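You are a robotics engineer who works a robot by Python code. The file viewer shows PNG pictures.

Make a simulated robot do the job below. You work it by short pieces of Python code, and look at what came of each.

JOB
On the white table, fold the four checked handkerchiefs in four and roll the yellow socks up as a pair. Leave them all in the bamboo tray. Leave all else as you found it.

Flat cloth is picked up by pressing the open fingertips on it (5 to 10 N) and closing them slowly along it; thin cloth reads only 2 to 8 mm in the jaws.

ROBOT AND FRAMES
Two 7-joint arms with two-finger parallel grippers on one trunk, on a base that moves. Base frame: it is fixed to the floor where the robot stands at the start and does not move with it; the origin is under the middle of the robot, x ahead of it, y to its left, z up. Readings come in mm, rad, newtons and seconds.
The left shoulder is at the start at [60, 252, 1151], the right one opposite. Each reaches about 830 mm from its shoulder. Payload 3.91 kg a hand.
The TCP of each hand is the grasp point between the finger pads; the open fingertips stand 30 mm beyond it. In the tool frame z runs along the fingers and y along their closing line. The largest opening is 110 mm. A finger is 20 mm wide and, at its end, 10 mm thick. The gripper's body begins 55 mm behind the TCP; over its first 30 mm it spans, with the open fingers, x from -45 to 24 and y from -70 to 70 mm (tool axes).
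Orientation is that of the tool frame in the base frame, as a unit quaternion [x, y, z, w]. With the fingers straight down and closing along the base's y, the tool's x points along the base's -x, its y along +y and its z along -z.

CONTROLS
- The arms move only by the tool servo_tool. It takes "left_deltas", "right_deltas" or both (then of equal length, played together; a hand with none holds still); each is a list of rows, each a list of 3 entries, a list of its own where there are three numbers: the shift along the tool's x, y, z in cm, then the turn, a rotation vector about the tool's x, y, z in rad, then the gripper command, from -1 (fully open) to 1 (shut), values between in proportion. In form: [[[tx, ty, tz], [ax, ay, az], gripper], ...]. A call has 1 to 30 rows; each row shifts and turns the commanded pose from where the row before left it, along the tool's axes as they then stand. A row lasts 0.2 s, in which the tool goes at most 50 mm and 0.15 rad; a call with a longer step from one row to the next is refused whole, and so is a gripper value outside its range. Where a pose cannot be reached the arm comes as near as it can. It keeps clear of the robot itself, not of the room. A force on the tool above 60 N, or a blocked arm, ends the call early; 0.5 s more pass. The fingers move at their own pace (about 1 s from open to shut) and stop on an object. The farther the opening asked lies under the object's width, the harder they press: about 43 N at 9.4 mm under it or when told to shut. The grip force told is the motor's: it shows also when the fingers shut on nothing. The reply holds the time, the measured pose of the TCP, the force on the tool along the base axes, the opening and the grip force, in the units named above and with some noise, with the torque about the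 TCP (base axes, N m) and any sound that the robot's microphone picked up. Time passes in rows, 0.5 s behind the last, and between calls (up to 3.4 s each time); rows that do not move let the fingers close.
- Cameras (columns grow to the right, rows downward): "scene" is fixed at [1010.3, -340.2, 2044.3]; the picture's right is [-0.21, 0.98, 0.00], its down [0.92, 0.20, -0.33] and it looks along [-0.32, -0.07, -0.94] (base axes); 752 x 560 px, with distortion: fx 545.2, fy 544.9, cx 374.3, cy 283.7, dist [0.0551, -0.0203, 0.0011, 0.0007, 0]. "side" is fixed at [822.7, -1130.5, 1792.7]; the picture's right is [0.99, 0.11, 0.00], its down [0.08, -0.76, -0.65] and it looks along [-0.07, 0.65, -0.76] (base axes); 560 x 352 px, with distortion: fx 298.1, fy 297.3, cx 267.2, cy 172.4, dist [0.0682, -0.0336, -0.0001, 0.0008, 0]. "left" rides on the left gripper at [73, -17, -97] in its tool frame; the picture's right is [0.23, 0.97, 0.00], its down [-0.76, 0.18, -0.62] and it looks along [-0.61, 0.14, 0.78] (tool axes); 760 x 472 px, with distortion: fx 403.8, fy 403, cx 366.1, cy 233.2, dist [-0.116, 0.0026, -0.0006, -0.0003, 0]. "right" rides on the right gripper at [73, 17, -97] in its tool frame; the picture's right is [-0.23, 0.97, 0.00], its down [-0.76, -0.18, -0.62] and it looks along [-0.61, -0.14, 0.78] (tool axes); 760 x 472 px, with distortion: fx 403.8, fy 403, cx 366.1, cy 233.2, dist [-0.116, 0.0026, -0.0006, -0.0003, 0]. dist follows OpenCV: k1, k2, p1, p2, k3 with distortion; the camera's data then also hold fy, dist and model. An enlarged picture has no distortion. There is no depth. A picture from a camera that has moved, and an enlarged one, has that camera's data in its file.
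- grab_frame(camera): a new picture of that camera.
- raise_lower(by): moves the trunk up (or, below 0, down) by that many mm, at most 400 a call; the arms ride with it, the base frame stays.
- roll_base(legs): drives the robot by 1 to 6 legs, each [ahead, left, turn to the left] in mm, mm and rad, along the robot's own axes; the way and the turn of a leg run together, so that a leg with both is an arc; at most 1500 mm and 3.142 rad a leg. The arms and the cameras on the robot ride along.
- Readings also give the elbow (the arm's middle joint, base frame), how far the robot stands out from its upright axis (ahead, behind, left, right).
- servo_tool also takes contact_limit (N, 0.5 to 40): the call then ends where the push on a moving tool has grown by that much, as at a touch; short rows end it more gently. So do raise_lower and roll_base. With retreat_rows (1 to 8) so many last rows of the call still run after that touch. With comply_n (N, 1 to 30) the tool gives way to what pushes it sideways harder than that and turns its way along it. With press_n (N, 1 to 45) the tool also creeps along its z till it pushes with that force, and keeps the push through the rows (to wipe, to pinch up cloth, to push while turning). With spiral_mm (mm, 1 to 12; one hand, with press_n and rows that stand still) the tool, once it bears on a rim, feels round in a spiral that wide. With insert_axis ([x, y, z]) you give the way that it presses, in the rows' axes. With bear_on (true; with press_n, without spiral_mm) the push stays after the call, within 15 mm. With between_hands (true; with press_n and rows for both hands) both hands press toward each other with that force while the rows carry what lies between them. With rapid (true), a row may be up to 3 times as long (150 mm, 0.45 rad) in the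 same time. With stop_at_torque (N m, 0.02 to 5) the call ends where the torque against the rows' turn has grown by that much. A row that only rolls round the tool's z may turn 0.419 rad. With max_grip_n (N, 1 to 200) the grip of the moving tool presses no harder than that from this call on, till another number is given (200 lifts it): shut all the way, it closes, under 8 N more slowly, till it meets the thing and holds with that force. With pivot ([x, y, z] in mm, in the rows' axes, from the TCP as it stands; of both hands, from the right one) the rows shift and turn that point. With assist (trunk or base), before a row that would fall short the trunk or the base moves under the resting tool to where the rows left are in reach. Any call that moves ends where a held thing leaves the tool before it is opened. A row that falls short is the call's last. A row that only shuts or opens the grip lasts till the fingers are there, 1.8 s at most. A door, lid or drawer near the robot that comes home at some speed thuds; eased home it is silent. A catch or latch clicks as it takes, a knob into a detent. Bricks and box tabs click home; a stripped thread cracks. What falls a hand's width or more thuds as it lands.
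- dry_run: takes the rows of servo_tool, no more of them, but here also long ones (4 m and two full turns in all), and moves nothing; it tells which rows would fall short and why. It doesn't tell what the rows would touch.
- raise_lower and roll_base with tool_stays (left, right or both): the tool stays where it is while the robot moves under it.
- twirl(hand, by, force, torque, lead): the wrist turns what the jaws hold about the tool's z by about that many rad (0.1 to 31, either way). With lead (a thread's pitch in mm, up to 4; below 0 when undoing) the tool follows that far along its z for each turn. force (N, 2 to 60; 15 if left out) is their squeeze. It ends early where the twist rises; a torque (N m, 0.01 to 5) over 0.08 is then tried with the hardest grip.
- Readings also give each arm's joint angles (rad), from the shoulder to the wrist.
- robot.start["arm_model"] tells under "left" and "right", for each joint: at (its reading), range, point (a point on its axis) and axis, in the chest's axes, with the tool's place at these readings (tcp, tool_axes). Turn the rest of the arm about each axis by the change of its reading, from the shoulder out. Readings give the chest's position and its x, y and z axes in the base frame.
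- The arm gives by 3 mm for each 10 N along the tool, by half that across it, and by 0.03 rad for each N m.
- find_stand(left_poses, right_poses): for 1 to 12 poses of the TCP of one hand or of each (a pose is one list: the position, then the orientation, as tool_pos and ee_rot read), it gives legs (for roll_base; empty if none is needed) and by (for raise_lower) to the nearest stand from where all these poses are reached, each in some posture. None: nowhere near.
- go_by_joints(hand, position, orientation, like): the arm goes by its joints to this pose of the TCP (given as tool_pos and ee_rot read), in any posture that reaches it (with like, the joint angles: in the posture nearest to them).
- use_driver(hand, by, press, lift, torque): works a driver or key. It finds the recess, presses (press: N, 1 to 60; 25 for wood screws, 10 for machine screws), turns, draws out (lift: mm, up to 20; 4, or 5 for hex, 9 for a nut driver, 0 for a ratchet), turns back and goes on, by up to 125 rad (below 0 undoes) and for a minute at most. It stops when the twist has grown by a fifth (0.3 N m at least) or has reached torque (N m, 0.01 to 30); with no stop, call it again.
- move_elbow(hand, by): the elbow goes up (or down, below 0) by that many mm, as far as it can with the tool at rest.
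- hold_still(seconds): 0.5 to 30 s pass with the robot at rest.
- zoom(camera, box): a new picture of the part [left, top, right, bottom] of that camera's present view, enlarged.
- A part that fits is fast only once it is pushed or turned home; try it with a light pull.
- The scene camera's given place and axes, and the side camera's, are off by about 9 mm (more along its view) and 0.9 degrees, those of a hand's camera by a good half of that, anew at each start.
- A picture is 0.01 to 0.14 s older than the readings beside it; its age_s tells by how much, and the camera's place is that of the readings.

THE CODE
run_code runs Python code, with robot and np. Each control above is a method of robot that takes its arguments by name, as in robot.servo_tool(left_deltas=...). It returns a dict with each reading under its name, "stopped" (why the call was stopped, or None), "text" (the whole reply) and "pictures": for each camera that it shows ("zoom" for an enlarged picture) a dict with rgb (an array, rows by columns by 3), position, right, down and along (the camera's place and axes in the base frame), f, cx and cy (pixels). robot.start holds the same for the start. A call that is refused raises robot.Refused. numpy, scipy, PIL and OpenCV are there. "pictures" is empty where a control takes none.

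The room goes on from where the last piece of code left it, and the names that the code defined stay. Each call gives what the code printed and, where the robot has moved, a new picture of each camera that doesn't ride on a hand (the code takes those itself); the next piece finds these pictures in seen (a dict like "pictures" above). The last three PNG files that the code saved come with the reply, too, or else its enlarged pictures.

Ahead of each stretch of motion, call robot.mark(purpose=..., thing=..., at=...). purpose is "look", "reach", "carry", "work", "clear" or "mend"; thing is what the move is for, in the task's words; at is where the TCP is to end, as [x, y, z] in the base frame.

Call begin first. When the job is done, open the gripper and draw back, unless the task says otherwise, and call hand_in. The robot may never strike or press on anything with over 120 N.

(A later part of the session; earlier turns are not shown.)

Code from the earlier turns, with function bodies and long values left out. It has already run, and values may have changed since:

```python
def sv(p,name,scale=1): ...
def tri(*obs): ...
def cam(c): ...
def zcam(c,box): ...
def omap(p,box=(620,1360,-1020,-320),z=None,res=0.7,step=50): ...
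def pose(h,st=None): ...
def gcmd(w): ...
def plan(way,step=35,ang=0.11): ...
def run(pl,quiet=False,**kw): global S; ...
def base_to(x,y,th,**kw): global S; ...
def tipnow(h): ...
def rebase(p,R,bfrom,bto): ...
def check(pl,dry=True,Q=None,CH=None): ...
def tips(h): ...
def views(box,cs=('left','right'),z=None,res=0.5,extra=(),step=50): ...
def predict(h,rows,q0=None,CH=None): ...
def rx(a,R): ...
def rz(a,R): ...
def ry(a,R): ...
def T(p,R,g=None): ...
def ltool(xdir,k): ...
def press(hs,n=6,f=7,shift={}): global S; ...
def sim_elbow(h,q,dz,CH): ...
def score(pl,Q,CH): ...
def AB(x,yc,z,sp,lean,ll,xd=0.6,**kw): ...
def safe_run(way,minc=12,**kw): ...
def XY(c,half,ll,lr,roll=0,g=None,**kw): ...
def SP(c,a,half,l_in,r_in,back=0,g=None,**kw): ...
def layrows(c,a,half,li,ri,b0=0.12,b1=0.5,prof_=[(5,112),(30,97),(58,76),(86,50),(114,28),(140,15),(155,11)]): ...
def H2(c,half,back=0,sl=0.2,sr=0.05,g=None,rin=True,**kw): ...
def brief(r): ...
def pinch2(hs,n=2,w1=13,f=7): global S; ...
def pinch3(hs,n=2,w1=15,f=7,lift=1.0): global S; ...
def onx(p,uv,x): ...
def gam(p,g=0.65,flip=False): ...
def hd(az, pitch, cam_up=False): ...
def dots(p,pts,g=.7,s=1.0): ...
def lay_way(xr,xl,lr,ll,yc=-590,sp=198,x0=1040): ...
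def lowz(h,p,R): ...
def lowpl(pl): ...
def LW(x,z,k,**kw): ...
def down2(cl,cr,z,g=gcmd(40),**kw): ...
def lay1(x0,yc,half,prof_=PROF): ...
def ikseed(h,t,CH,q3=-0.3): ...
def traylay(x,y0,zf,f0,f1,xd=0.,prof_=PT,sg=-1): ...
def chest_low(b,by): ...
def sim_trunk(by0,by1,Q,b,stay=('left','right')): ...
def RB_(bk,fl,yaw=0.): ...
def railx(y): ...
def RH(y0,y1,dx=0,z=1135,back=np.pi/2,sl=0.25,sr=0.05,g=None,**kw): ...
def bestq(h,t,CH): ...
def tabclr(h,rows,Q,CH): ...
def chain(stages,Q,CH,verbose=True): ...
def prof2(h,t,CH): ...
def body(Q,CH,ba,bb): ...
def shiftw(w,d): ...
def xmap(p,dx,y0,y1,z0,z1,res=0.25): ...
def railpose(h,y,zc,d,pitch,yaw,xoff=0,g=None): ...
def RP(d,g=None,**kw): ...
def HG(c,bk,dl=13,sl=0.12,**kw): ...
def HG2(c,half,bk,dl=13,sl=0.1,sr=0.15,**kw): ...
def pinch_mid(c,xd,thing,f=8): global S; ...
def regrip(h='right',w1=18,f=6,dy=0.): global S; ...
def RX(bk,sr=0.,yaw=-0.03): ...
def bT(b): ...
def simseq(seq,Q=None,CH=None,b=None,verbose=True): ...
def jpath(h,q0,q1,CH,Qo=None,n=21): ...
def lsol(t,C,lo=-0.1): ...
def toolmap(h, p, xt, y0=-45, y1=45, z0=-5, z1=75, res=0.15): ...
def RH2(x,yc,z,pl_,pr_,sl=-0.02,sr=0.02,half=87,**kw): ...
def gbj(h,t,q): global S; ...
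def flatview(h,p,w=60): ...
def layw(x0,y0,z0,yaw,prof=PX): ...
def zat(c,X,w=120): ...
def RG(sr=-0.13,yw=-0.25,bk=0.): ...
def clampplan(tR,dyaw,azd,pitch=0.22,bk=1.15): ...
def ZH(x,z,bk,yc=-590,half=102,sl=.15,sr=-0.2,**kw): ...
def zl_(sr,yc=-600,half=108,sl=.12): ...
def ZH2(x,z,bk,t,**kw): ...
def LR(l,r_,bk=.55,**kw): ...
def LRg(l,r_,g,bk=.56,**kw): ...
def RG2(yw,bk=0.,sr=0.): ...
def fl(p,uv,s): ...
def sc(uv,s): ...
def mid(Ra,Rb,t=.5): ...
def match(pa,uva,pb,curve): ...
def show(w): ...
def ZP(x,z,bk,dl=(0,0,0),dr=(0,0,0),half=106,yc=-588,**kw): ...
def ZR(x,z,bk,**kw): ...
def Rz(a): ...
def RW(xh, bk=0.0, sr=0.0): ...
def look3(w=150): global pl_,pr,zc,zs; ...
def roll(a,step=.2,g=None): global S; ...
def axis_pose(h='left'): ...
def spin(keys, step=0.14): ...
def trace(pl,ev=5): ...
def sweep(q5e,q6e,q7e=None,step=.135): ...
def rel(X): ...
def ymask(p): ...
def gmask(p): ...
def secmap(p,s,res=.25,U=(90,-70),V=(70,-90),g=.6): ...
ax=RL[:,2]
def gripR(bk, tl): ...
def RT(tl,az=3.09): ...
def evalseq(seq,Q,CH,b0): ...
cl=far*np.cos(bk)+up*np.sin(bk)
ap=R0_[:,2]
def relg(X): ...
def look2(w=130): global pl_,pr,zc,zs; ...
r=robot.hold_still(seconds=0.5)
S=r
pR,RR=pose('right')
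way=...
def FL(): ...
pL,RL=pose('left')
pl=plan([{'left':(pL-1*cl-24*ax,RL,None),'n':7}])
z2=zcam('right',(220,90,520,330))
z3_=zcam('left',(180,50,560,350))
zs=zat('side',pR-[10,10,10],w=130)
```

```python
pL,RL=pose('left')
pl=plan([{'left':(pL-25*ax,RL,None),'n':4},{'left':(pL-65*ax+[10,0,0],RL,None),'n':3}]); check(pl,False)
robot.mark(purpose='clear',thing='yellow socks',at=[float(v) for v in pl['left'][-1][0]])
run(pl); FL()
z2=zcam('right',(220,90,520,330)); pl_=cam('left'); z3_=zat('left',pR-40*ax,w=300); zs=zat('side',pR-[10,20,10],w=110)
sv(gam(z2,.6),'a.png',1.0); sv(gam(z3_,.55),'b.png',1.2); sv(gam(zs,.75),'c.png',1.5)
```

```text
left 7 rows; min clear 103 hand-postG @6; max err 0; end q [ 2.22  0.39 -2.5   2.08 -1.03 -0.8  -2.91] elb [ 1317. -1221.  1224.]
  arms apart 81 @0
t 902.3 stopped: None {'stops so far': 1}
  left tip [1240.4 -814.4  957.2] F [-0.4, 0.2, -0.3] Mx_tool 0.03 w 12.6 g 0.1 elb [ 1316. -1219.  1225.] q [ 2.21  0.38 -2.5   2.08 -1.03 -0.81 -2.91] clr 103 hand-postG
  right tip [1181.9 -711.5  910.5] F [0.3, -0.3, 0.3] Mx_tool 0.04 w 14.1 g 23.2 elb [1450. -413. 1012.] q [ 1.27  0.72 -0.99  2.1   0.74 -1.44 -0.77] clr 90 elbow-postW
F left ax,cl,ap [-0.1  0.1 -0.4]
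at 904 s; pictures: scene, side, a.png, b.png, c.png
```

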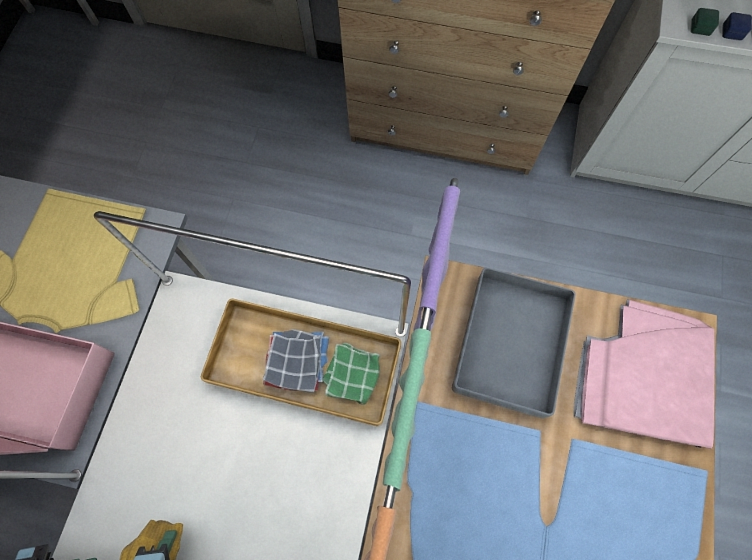

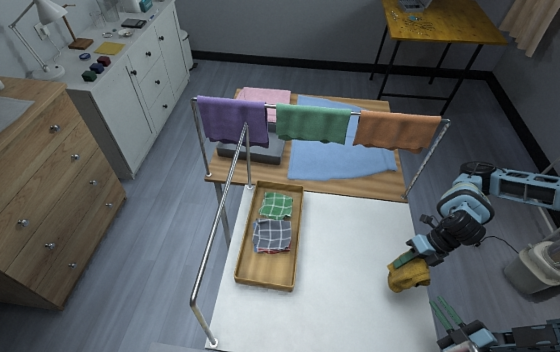

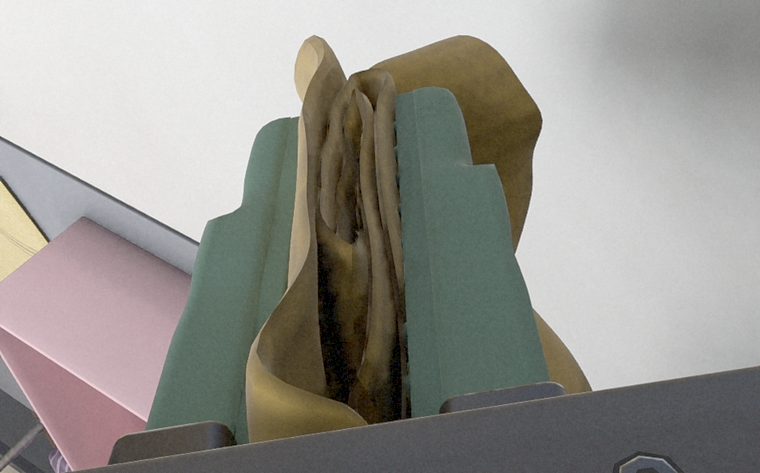

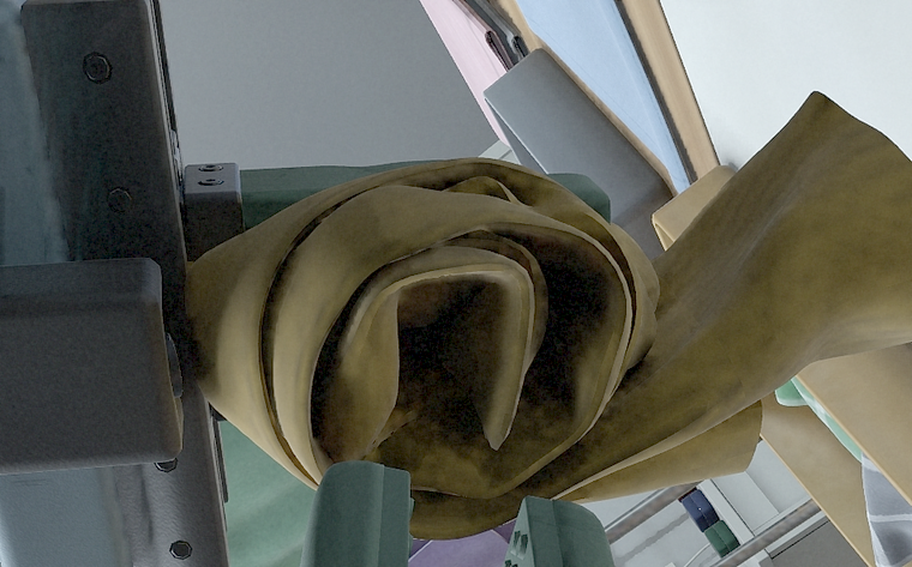

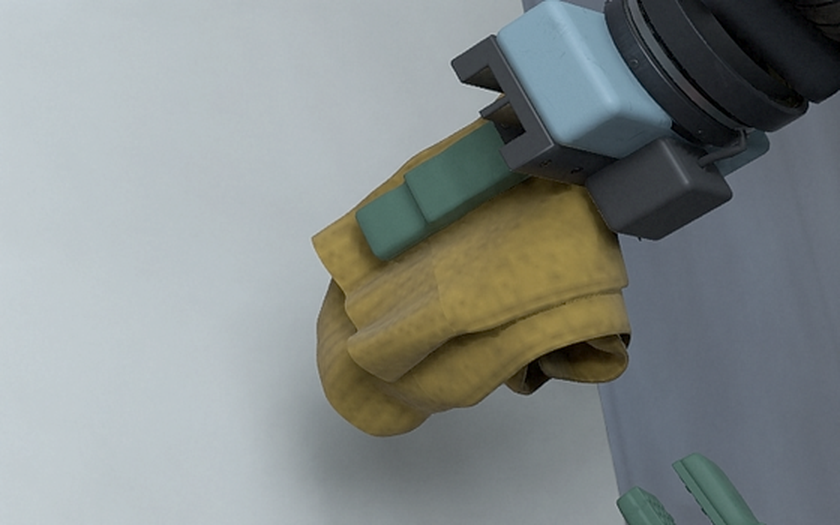

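```python
pR,RR=pose('right')
def inR(X): p,R=pose('right'); return ((np.array(X)-p)@R).round()
for nm,obs in [('outer tipside',[(zs,np.array([313,238])/1.5),(z2,np.array([315,37]))]),('outer wristside',[(zs,np.array([385,380])/1.5),(z3_,np.array([752,470])/1.2)]),
               ('inner tip corner',[(z2,np.array([465,37])),(z3_,np.array([815,92])/1.2)]),('open end top',[(zs,np.array([630,335])/1.5),(z3_,np.array([312,440])/1.2)]),('toe',[(zs,np.array([545,375])/1.5),(z3_,np.array([495,448])/1.2)])]:
    X,e=tri(*obs); print(nm,inR(X),e)
zt=zat('scene',[790,-700,800],w=190); zt2=zat('side',[790,-700,800],w=110)
box=(660,920,-820,-600)
sv(np.hstack([omap(zt,box,820,.4,20),omap(zt2,box,820,.4,20)]),'a.png')
Rf=RT(.15); Rl=hd(1.8,.2,True)@Rz(1.2)
for bs in [(1490,-830,3.35),(1495,-840,3.35),(1485,-830,3.3)]:
    seq=[('park',[{'left':(np.array([1415,-850,950]),Rl,gcmd(40)),'right':(np.array([1150,-740,930]),mid(RR,Rf,.5),None)}]),('base',bs),
         ('carry',[{'right':(np.array([775,-695,900]),Rf,None)},{'right':(np.array([775,-730,828]),Rf,None)}])]
    Qe,Ce,_=simseq(seq); print(Qe['right'].round(2))
```

```text
outer tipside [15. -7. 57.] [0.3, 0.3]
outer wristside [-55. -29.  46.] [3.0, 3.0]
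inner tip corner [-1. 24. 75.] [0.8, 0.8]
open end top [-74.  -6. -38.] [4.0, 4.0]
toe [-74. -11.  -6.] [1.5, 1.5]
park     | l clr 118 hand-postG tab 168 err 0 q6min -0.80 q4 2.12-2.46 end q3 -2.37 q5 -0.89 q7 -2.33 | r clr 76 elbow-postW tab 206 err 0 q6min -1.49 q4 1.74-2.08 end q3 -1.14 q5 1.01 q7 -1.47 | apart 146 n 11
base [1490.   -830.      3.35] {'left': '74 hand-postG tip [1196. -848.  944.]', 'right': '61 elbow-towel tip [ 918. -841.  902.]'}
carry    | r clr 91 elbow-towel tab 148 err 0 q6min -1.49 q4 0.73-1.64 end q3 -1.26 q5 1.10 q7 -2.47 | apart 254 n 9
[ 1.61  0.31 -1.26  0.73  1.1  -1.32 -2.47]
park     | l clr 118 hand-postG tab 168 err 0 q6min -0.80 q4 2.12-2.46 end q3 -2.37 q5 -0.89 q7 -2.33 | r clr 76 elbow-postW tab 206 err 0 q6min -1.49 q4 1.74-2.08 end q3 -1.14 q5 1.01 q7 -1.47 | apart 146 n 11
base [1495.   -840.      3.35] {'left': '73 hand-postG tip [1201. -858.  944.]', 'right': '64 elbow-towel tip [ 923. -851.  902.]'}
carry    | r clr 96 hand-rail tab 148 err 0 q6min -1.49 q4 0.70-1.66 end q3 -1.26 q5 1.11 q7 -2.51 | apart 251 n 10
[ 1.61  0.32 -1.26  0.7   1.11 -1.32 -2.51]
park     | l clr 118 hand-postG tab 168 err 0 q6min -0.80 q4 2.12-2.46 end q3 -2.37 q5 -0.89 q7 -2.33 | r clr 76 elbow-postW tab 206 err 0 q6min -1.49 q4 1.74-2.08 end q3 -1.14 q5 1.01 q7 -1.47 | apart 146 n 11
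base [1485.  -830.     3.3] {'left': '73 hand-postG tip [1191. -833.  944.]', 'right': '56 elbow-towel tip [ 913. -812.  902.]'}
carry    | r clr 78 elbow-towel tab 149 err 0 q6min -1.49 q4 0.64-1.63 end q3 -1.27 q5 1.11 q7 -2.52 | apart 252 n 9
[ 1.63  0.21 -1.27  0.64  1.11 -1.31 -2.52]
at 907 s; pictures: a.png
```

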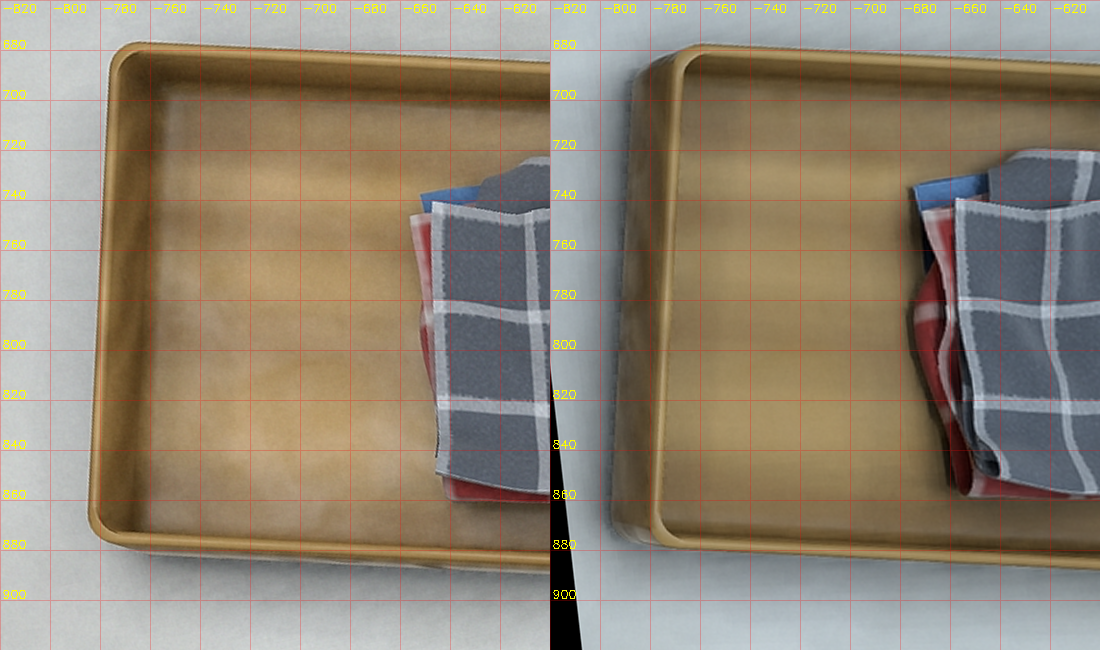

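```python
b0=S['robot x, y, heading']; bs=(1488,-830,3.35)
for post,fr in [((880,-700,915),1.),((880,-730,915),1.),((880,-730,915),.75),((860,-740,910),.8)]:
    pp,Rp=rebase(np.array(post,float),Rf,bs,b0); Rp=mid(RR,Rp,fr); print(pp.round())
    seq=[('park',[{'left':(np.array([1408,-850,945]),Rl,gcmd(40)),'right':(pp,Rp,None)}]),('base',bs),
         ('carry',[{'right':(np.array([775,-700,885]),Rf,None)},{'right':(np.array([775,-730,828]),Rf,None)}])]
    Qe,Ce,_=simseq(seq); print(Qe['right'].round(2))
```

```text
[1141. -599.  915.]
park     | l clr 117 hand-postG tab 168 err 0 q6min -0.80 q4 2.12-2.43 end q3 -2.37 q5 -0.91 q7 -2.30 | r clr 58 elbow-postW tab 214 err 0 q6min -1.60 q4 1.58-2.06 end q3 -1.20 q5 1.14 q7 -2.08 | apart 156 n 11
base [1488.   -830.      3.35] {'left': '65 hand-postG tip [1188. -850.  939.]', 'right': '15 elbow-towel tip [ 876. -700.  885.]'}
carry    | r clr 64 elbow-towel tab 147 err 0 q6min -1.57 q4 0.76-1.45 end q3 -1.24 q5 1.09 q7 -2.46 | apart 294 n 6
[ 1.6   0.32 -1.24  0.76  1.09 -1.33 -2.46]
[1134. -628.  915.]
park     | l clr 117 hand-postG tab 168 err 0 q6min -0.80 q4 2.12-2.43 end q3 -2.37 q5 -0.91 q7 -2.30 | r clr 61 elbow-postW tab 213 err 0 q6min -1.61 q4 1.55-2.06 end q3 -1.22 q5 1.13 q7 -2.05 | apart 154 n 11
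base [1488.   -830.      3.35] {'left': '65 hand-postG tip [1188. -850.  939.]', 'right': '34 elbow-towel tip [ 876. -730.  885.]'}
carry    | r clr 81 elbow-towel tab 147 err 0 q6min -1.58 q4 0.76-1.42 end q3 -1.25 q5 1.09 q7 -2.46 | apart 294 n 6
[ 1.6   0.32 -1.25  0.76  1.09 -1.33 -2.46]
[1134. -628.  915.]
park     | l clr 117 hand-postG tab 168 err 0 q6min -0.80 q4 2.12-2.43 end q3 -2.37 q5 -0.91 q7 -2.30 | r clr 62 elbow-postW tab 211 err 0 q6min -1.52 q4 1.61-2.07 end q3 -1.14 q5 1.12 q7 -1.82 | apart 154 n 11
base [1488.   -830.      3.35] {'left': '65 hand-postG tip [1188. -850.  939.]', 'right': '19 elbow-towel tip [ 874. -733.  886.]'}
carry    | r clr 65 elbow-towel tab 147 err 0 q6min -1.51 q4 0.76-1.47 end q3 -1.25 q5 1.09 q7 -2.46 | apart 294 n 6
[ 1.6   0.32 -1.25  0.76  1.09 -1.33 -2.46]
[1112. -633.  910.]
park     | l clr 117 hand-postG tab 168 err 0 q6min -0.80 q4 2.12-2.43 end q3 -2.37 q5 -0.91 q7 -2.30 | r clr 64 elbow-postW tab 211 err 0 q6min -1.52 q4 1.49-2.06 end q3 -1.17 q5 1.11 q7 -1.91 | apart 155 n 11
base [1488.   -830.      3.35] {'left': '65 hand-postG tip [1188. -850.  939.]', 'right': '37 elbow-towel tip [ 854. -743.  881.]'}
carry    | r clr 88 elbow-towel tab 147 err 0 q6min -1.50 q4 0.76-1.33 end q3 -1.25 q5 1.09 q7 -2.46 | apart 294 n 5
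[ 1.6   0.32 -1.25  0.76  1.09 -1.33 -2.46]
at 907 s; pictures: none, as the robot has not moved
```

```python
bs=(1488,-835,3.35)
pp,Rp=rebase(np.array([865.,-780,920]),Rf,bs,b0)
wayP=[{'left':(np.array([1410,-850,945]),Rl,gcmd(40)),'right':(pp,Rp,None)}]
seq=[('park',wayP),('base',bs),('carry',[{'right':(np.array([775,-700,885]),Rf,None)},{'right':(np.array([775,-730,828]),Rf,None)}])]
Qe,Ce,_=simseq(seq); print(Qe['right'].round(2))
pl=plan(wayP); check(pl,True)
robot.mark(purpose='carry',thing='yellow socks',at=[775.,-730.,828.])
safe_run(wayP,minc=45)
```

```text
park     | l clr 117 hand-postG tab 168 err 0 q6min -0.80 q4 2.12-2.43 end q3 -2.37 q5 -0.91 q7 -2.31 | r clr 68 elbow-postW tab 210 err 0 q6min -1.62 q4 1.40-2.05 end q3 -1.24 q5 1.12 q7 -2.05 | apart 152 n 11
base [1488.   -835.      3.35] {'left': '64 hand-postG tip [1189. -854.  939.]', 'right': '74 elbow-towel tip [ 861. -780.  890.]'}
carry    | r clr 102 wrist-rail tab 147 err 0 q6min -1.57 q4 0.77-1.32 end q3 -1.26 q5 1.10 q7 -2.46 | apart 292 n 6
[ 1.6   0.33 -1.26  0.77  1.1  -1.33 -2.46]
left 11 rows; min clear 117 hand-postG @0; max err 0; end q [ 1.92  0.56 -2.37  2.43 -0.91 -0.77 -2.31] elb [ 1335. -1271.  1137.]
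right 11 rows; min clear 68 elbow-postW @5; max err 0; end q [ 1.64  0.49 -1.24  1.4   1.12 -1.62 -2.05] elb [1368. -477. 1083.]
  arms apart 153 @0
dry: every row is in reach
clear/err {'left': (117, 0), 'right': (68, 0)}
t 909.9 stopped: None {'stops so far': 1}
  left tip [1402.9 -821.1  939.5] F [-0.6, 0.2, -0.4] Mx_tool 0.01 w 40.7 g 0.0 elb [ 1344. -1286.  1120.] q [ 1.87  0.61 -2.3   2.44 -0.87 -0.71 -2.38] clr 214 elbow-railG
  right tip [1103.6 -666.3  890.1] F [0.4, -0.3, 0.5] Mx_tool 0.03 w 13.3 g 24.7 elb [1368. -476. 1080.] q [ 1.64  0.49 -1.23  1.41  1.11 -1.62 -2.05] clr 83 elbow-postW
at 910 s; pictures: scene, side
```

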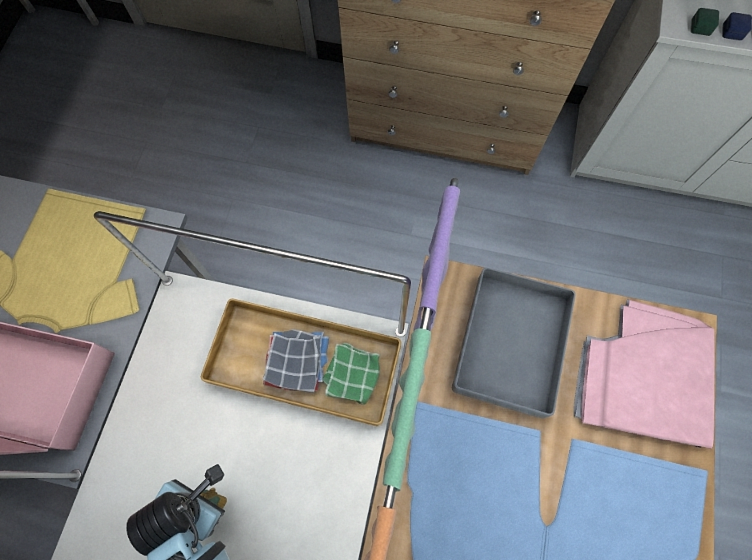

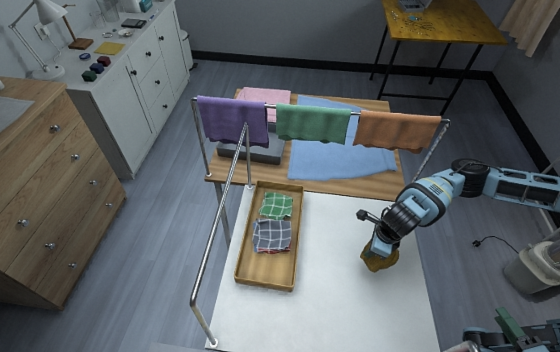

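```python
pR,RR=pose('right')
zs=zat('side',pR-[-20,10,20],w=94); pr=cam('right'); pl_=cam('left'); zl=zat('left',pR-[-20,10,20],w=200)
pts=[pR+[0,0,-k] for k in (30,60,90)]
sv(dots(zs,pts,.7,1.5),'a.png'); sv(np.hstack([dots(pr,pts,.65),dots(zl,pts,.65)[:472]]),'b.png')
Qe,Ce,_=simseq([('base',bs)])
```

```text
base [1488.   -835.      3.35] {'left': '64 hand-postG tip [1189. -854.  940.]', 'right': '73 elbow-towel tip [ 860. -779.  890.]'}
at 915 s; pictures: a.png, b.png
```

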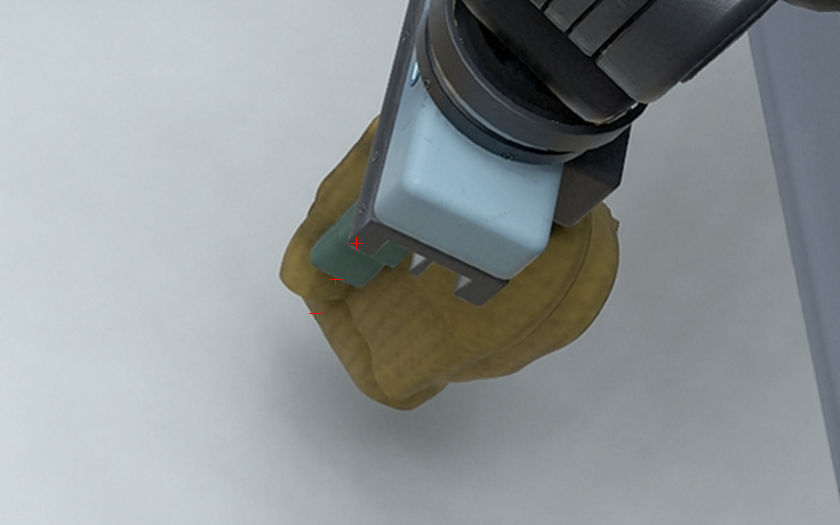

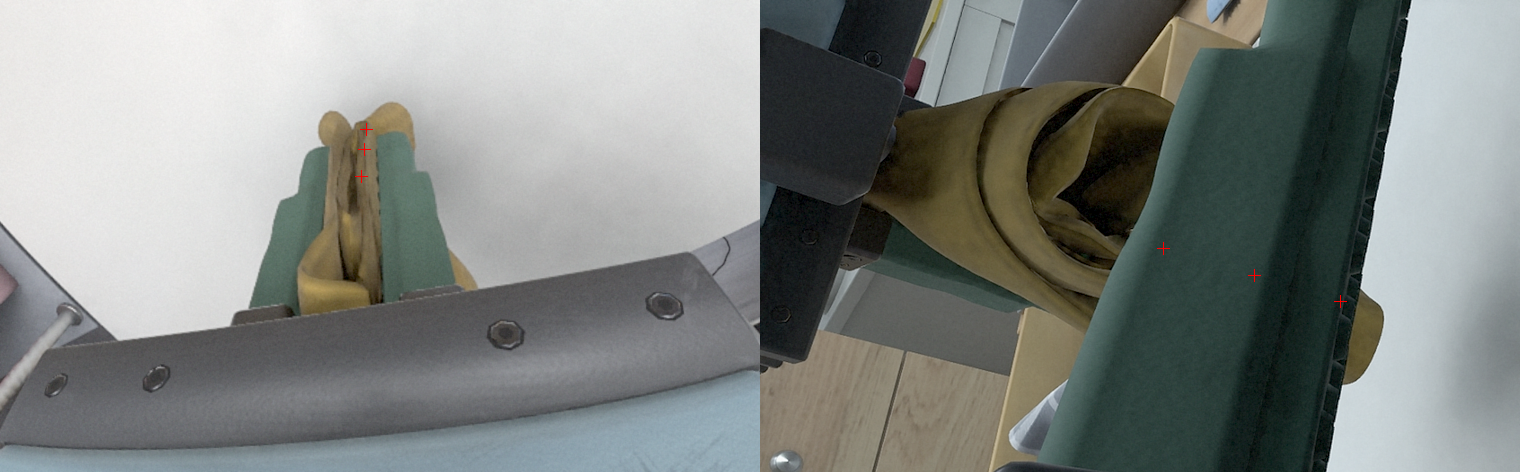

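```python
X,e=tri((zs,np.array([405,408])/1.5),(zl,np.array([612,378]))); print(X.round(),inR(X),e)
X2,e=tri((pr,np.array([392,103])),(zl,np.array([618,305]))); print(X2.round(),inR(X2),e)
if X[2]>826:
    robot.mark(purpose='carry',thing='yellow socks',at=[775.,-730.,828.])
    base_to(*bs)
```

```text
[1136. -706.  832.] [-51. -28.  81.] [3.1, 3.1]
[1103. -656.  813.] [ -8.  10. 107.] [5.1, 5.1]
base [1489.9, -833.4, -2.925]
t 916.8 stopped: None {'stops so far': 1}
  left tip [1192.  -855.6  939.4] F [-0.4, 0.1, -0.4] Mx_tool 0.02 w 40.7 g 0.1 elb [ 1252. -1320.  1120.] q [ 1.87  0.61 -2.3   2.44 -0.87 -0.71 -2.39] clr 67 hand-postG
  right tip [ 863.6 -781.3  890.1] F [0.4, -0.1, 0.4] Mx_tool 0.01 w 13.3 g 24.2 elb [1071. -531. 1079.] q [ 1.64  0.49 -1.23  1.41  1.11 -1.63 -2.04] clr 124 elbow-towel
at 917 s; pictures: scene, side
```

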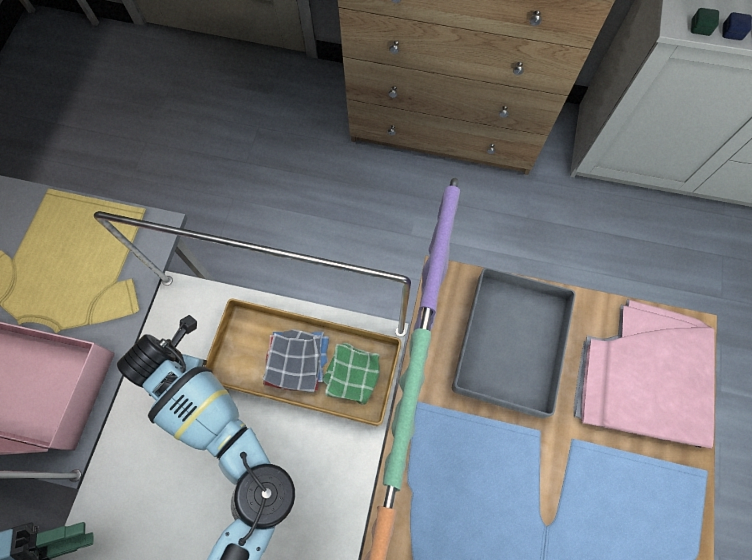

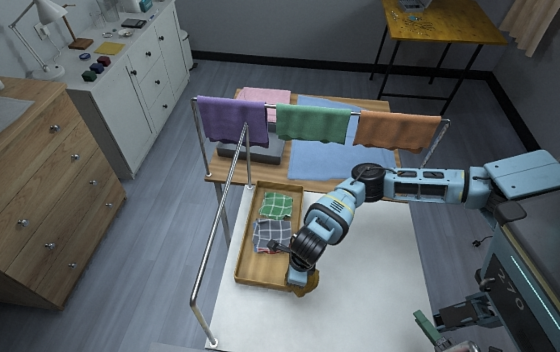

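```python
way=[{'right':(np.array([805.,-715,922]),Rf,None)},{'right':(np.array([772.,-684,890]),Rf,None),'step':25}]
pl=plan(way); check(pl,True); safe_run(way,minc=45)
pR,RR=pose('right')
zs=zat('side',pR-[-20,10,40],w=110); pr=cam('right'); zc=zat('scene',pR-[-20,10,60],w=170)
sv(gam(zs,.7),'a.png',1.5); sv(dots(pr,[[772,-773,820],[700,-771,820],[850,-776,820],[772,-773,785],[772,-658,800]],.65,1.4),'b.png'); sv(gam(zc,.7),'c.png',1.1)
```

```text
right 6 rows; min clear 96 hand-rail @2; max err 0; end q [ 1.67  0.49 -1.21  0.93  1.14 -1.45 -2.48] elb [1069. -533. 1088.]
  arms apart 296 @0
dry: every row is in reach
clear/err {'right': (96, 0)}
t 922.7 stopped: None {'stops so far': 1}
  left tip [1191.6 -855.6  939.4] F [-0.4, 0.0, -0.3] Mx_tool 0.01 w 40.7 g 0.1 elb [ 1252. -1320.  1120.] q [ 1.87  0.61 -2.3   2.44 -0.87 -0.71 -2.39] clr 66 hand-postG
  right tip [ 767.4 -683.5  860.3] F [0.4, -0.2, 0.4] Mx_tool -0.01 w 13.3 g 23.9 elb [1069. -533. 1086.] q [ 1.66  0.48 -1.2   0.94  1.12 -1.46 -2.48] clr 98 wrist-rail
at 924 s; pictures: scene, side, a.png, b.png, c.png
```

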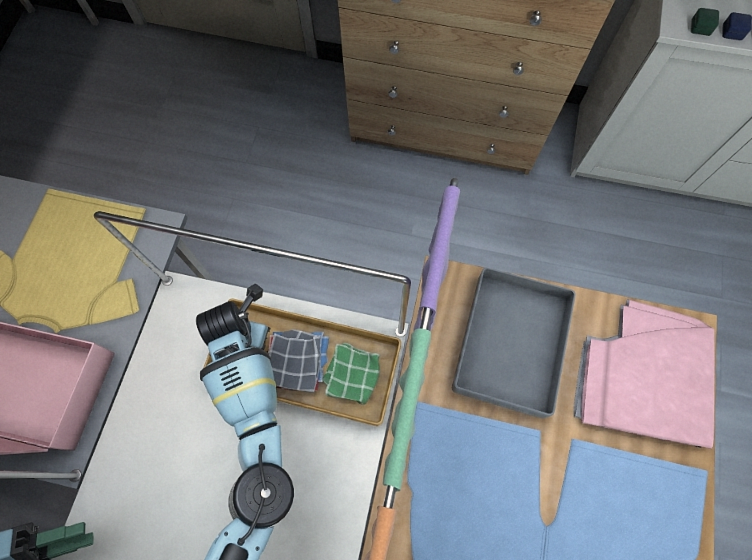

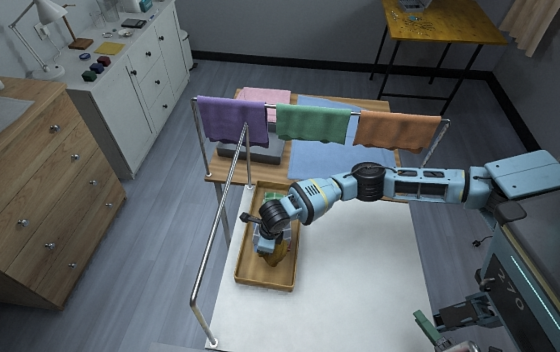

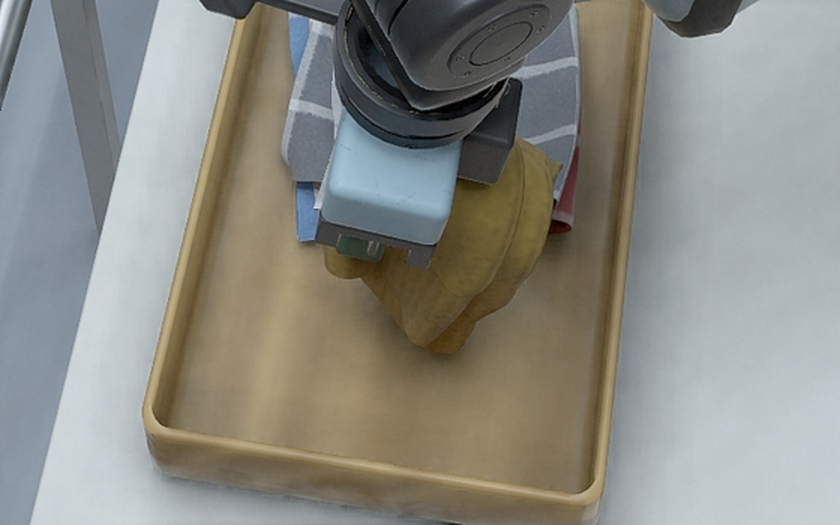

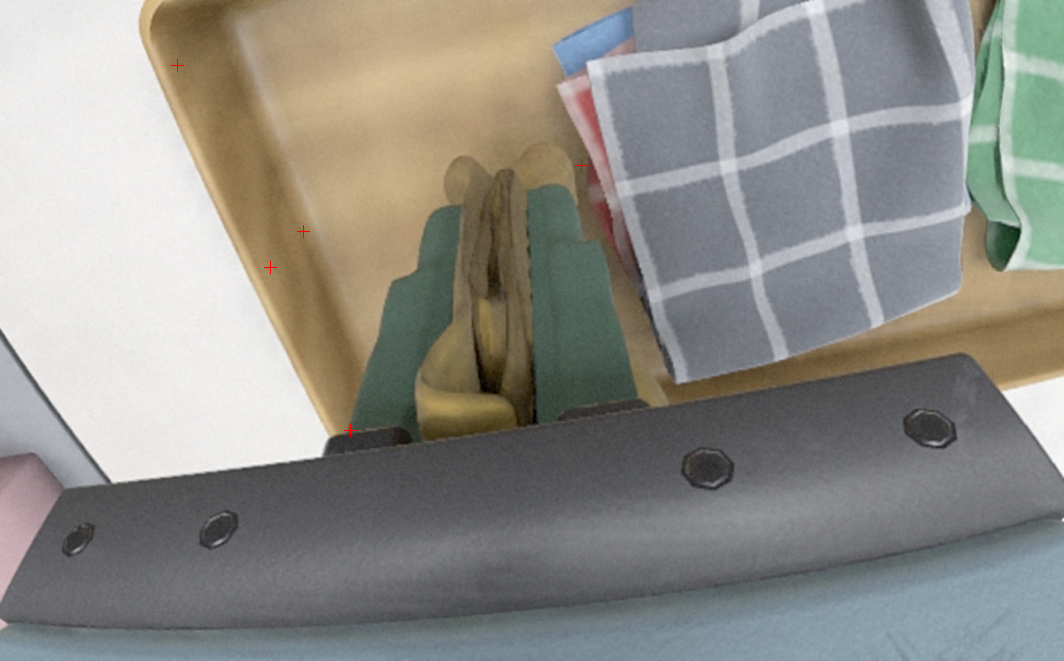

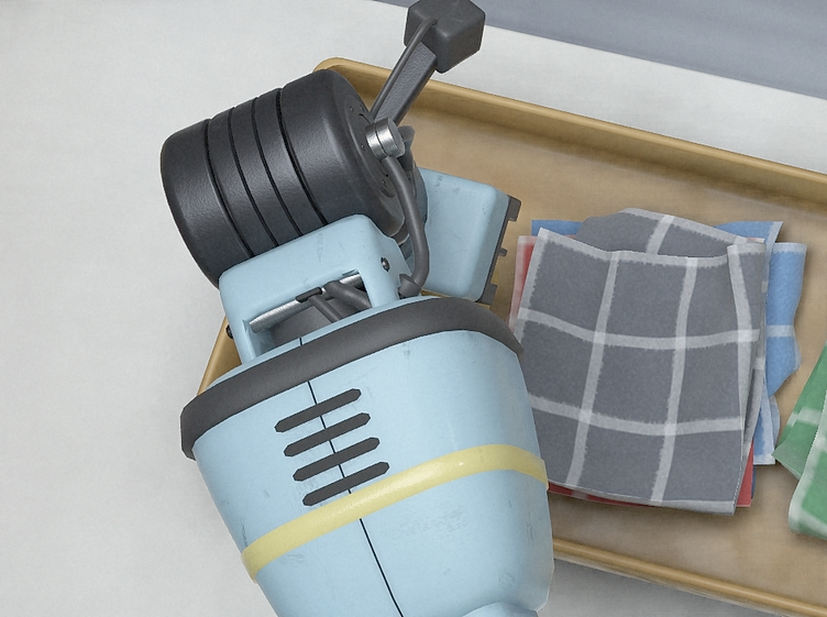

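```python
way=[{'right':(np.array([772.,-686,877]),Rf,None),'n':1},{'right':(np.array([772.,-706,864]),Rf,None),'n':3},{'right':(np.array([772.,-724,848]),Rf,None),'n':3},{'right':(np.array([772.,-734,832]),Rf,None),'n':3}]
pl=plan(way); check(pl,True)
robot.mark(purpose='carry',thing='yellow socks',at=[772.,-734.,832.])
run(pl)
pR,RR=pose('right')
zs=zat('side',pR-[-20,0,20],w=100); pr=cam('right')
sv(gam(zs,.7),'a.png',1.5); sv(gam(pr,.65),'b.png',1.4)
```

```text
right 10 rows; min clear 103 wrist-rail @0; max err 0; end q [ 1.61  0.31 -1.23  0.73  1.08 -1.34 -2.48] elb [1068. -589. 1065.]
  arms apart 297 @9
dry: every row is in reach
t 931.1 stopped: None {'stops so far': 1}
  left tip [1191.5 -855.6  939.3] F [-0.6, 0.1, -0.3] Mx_tool 0.00 w 40.7 g 0.1 elb [ 1252. -1320.  1120.] q [ 1.87  0.61 -2.3   2.44 -0.87 -0.71 -2.39] clr 66 hand-postG
  right tip [ 768.3 -733.8  802.9] F [0.4, -0.2, 0.4] Mx_tool 0.00 w 13.3 g 24.5 elb [1068. -590. 1065.] q [ 1.61  0.31 -1.21  0.73  1.08 -1.35 -2.49] clr 127 wrist-rail
at 931 s; pictures: scene, side, a.png, b.png
```

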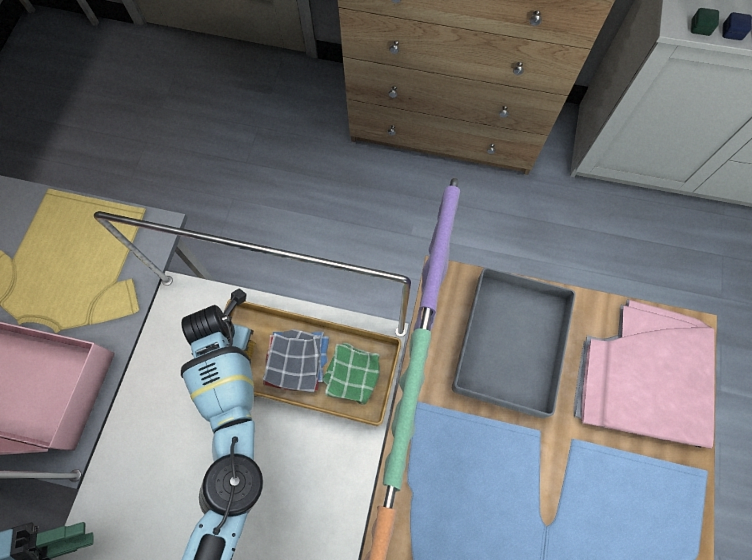

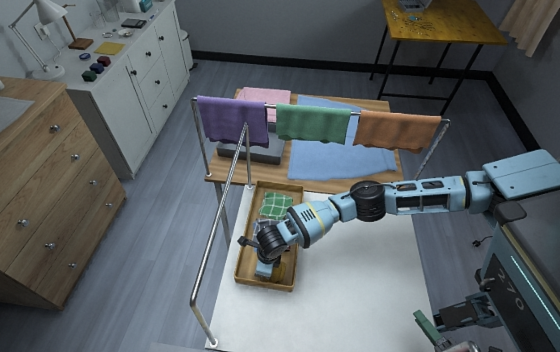

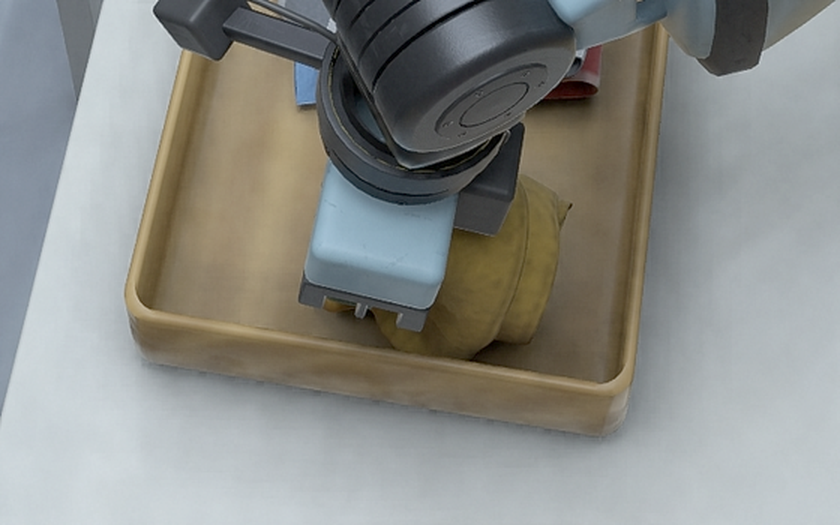

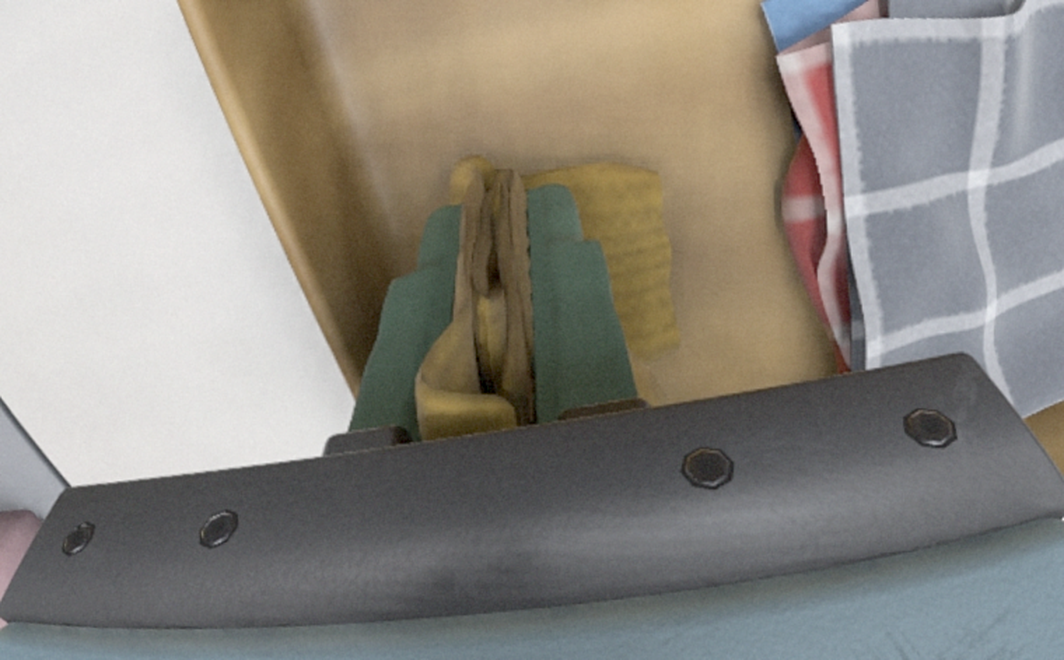

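```python
way=[{'right':(np.array([772.,-741,824]),Rf,None),'n':3},{'right':(np.array([772.,-741,824]),Rf,None),'n':1}]
run(plan(way))
way=[{'right':(np.array([772.,-732,825]),Rf,gcmd(44)),'n':6}]
robot.mark(purpose='clear',thing='yellow socks',at=[745.,-725.,900.])
run(plan(way))
pR,RR=pose('right')
zs=zat('side',pR-[-20,0,20],w=100); pr=cam('right')
sv(gam(zs,.7),'a.png',1.5); sv(gam(pr,.65),'b.png',1.4)
```

```text
t 932.2 stopped: None {'stops so far': 1}
  left tip [1191.5 -855.6  939.3] F [-0.5, 0.0, -0.3] Mx_tool 0.01 w 40.7 g 0.2 elb [ 1252. -1320.  1120.] q [ 1.87  0.61 -2.3   2.44 -0.87 -0.71 -2.39] clr 66 hand-postG
  right tip [ 767.4 -741.   794.5] F [0.5, -0.1, 1.1] Mx_tool 0.00 w 13.3 g 24.3 elb [1069. -599. 1062.] q [ 1.6   0.28 -1.22  0.69  1.06 -1.32 -2.49] clr 134 wrist-rail
t 934.0 stopped: None {'stops so far': 1}
  left tip [1191.5 -855.6  939.3] F [-0.5, 0.0, -0.4] Mx_tool 0.02 w 40.7 g 0.1 elb [ 1252. -1320.  1120.] q [ 1.87  0.61 -2.3   2.44 -0.87 -0.71 -2.39] clr 66 hand-postG
  right tip [ 767.8 -732.   794.7] F [0.4, -0.5, 0.5] Mx_tool -0.05 w 43.7 g 0.2 elb [1070. -589. 1060.] q [ 1.59  0.31 -1.21  0.73  1.06 -1.33 -2.49] clr 134 wrist-rail
at 934 s; pictures: scene, side, a.png, b.png
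```

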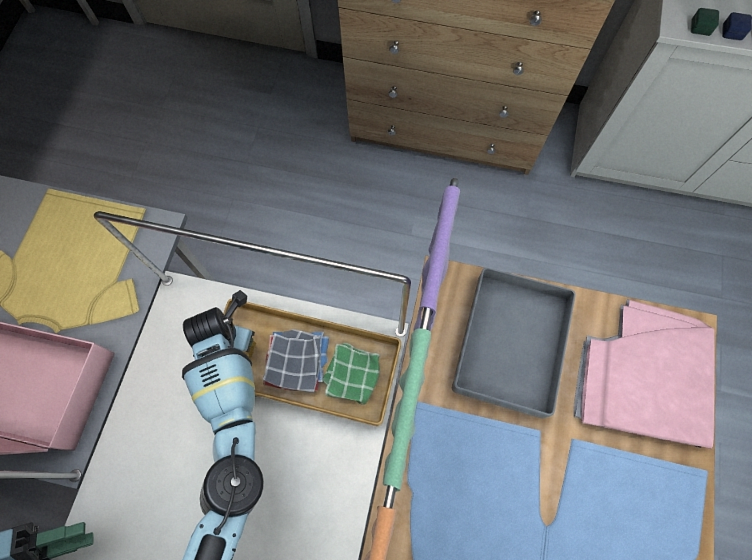

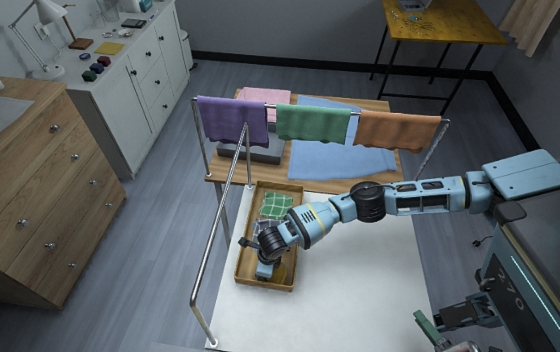

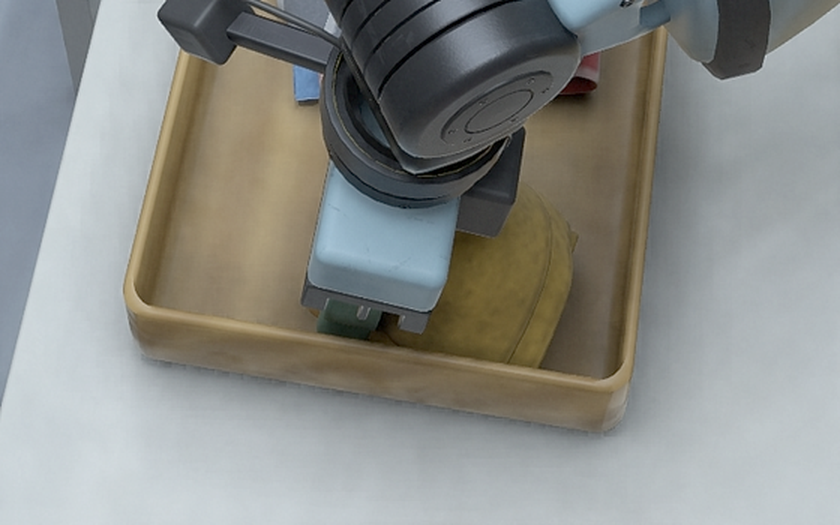

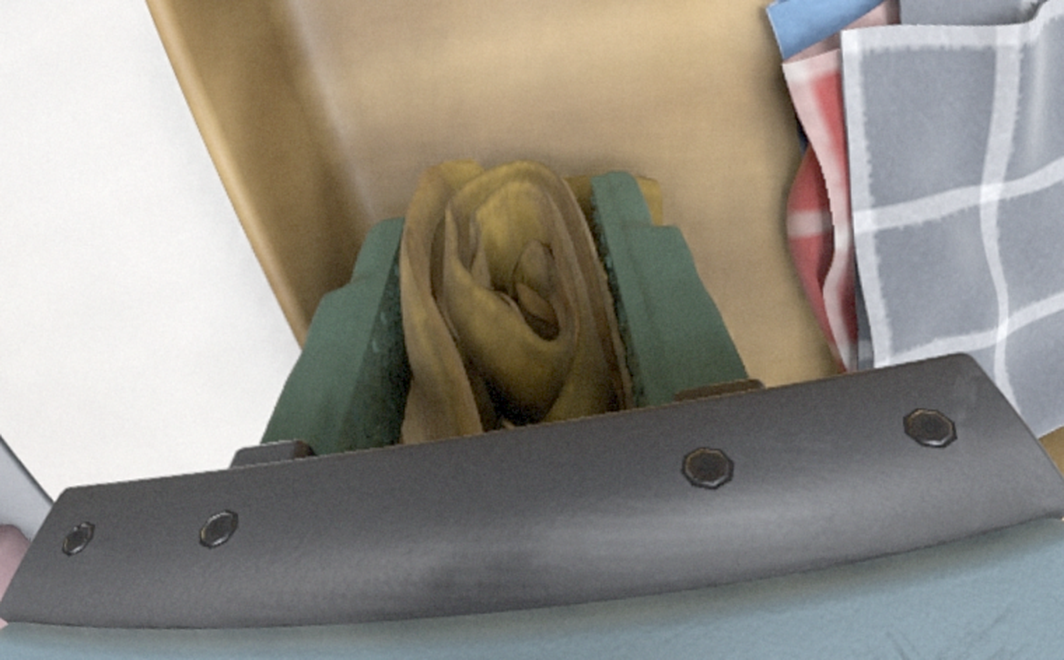

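```python
way=[{'right':(np.array([762.,-730,828]),Rf,gcmd(52)),'n':2},{'right':(np.array([744.,-728,842]),Rf,gcmd(58)),'n':3},{'right':(np.array([748.,-725,915]),Rf,gcmd(70)),'n':4}]
pl=plan(way); check(pl,True)
robot.mark(purpose='clear',thing='yellow socks',at=[748.,-725.,915.])
safe_run(way,minc=45)
zs=zat('side',[800,-730,810],w=100); pr=cam('right')
sv(gam(zs,.7),'a.png',1.5); sv(gam(pr,.65),'b.png',1.4)
```

```text
right 9 rows; min clear 68 wrist-rail @8; max err 0; end q [ 1.75  0.3  -1.18  0.65  1.11 -1.46 -2.56] elb [1056. -597. 1109.]
  arms apart 253 @4
dry: every row is in reach
clear/err {'right': (68, 0)}
t 936.6 stopped: None {'stops so far': 1}
  left tip [1191.6 -855.7  939.2] F [-0.4, 0.2, -0.4] Mx_tool 0.02 w 40.7 g 0.1 elb [ 1252. -1320.  1120.] q [ 1.86  0.61 -2.3   2.44 -0.87 -0.71 -2.38] clr 66 hand-postG
  right tip [ 742.8 -724.5  886. ] F [0.5, -0.2, 0.5] Mx_tool -0.02 w 69.9 g 0.0 elb [1056. -600. 1112.] q [ 1.76  0.29 -1.21  0.63  1.13 -1.45 -2.57] clr 66 wrist-rail
at 937 s; pictures: scene, side, a.png, b.png
```

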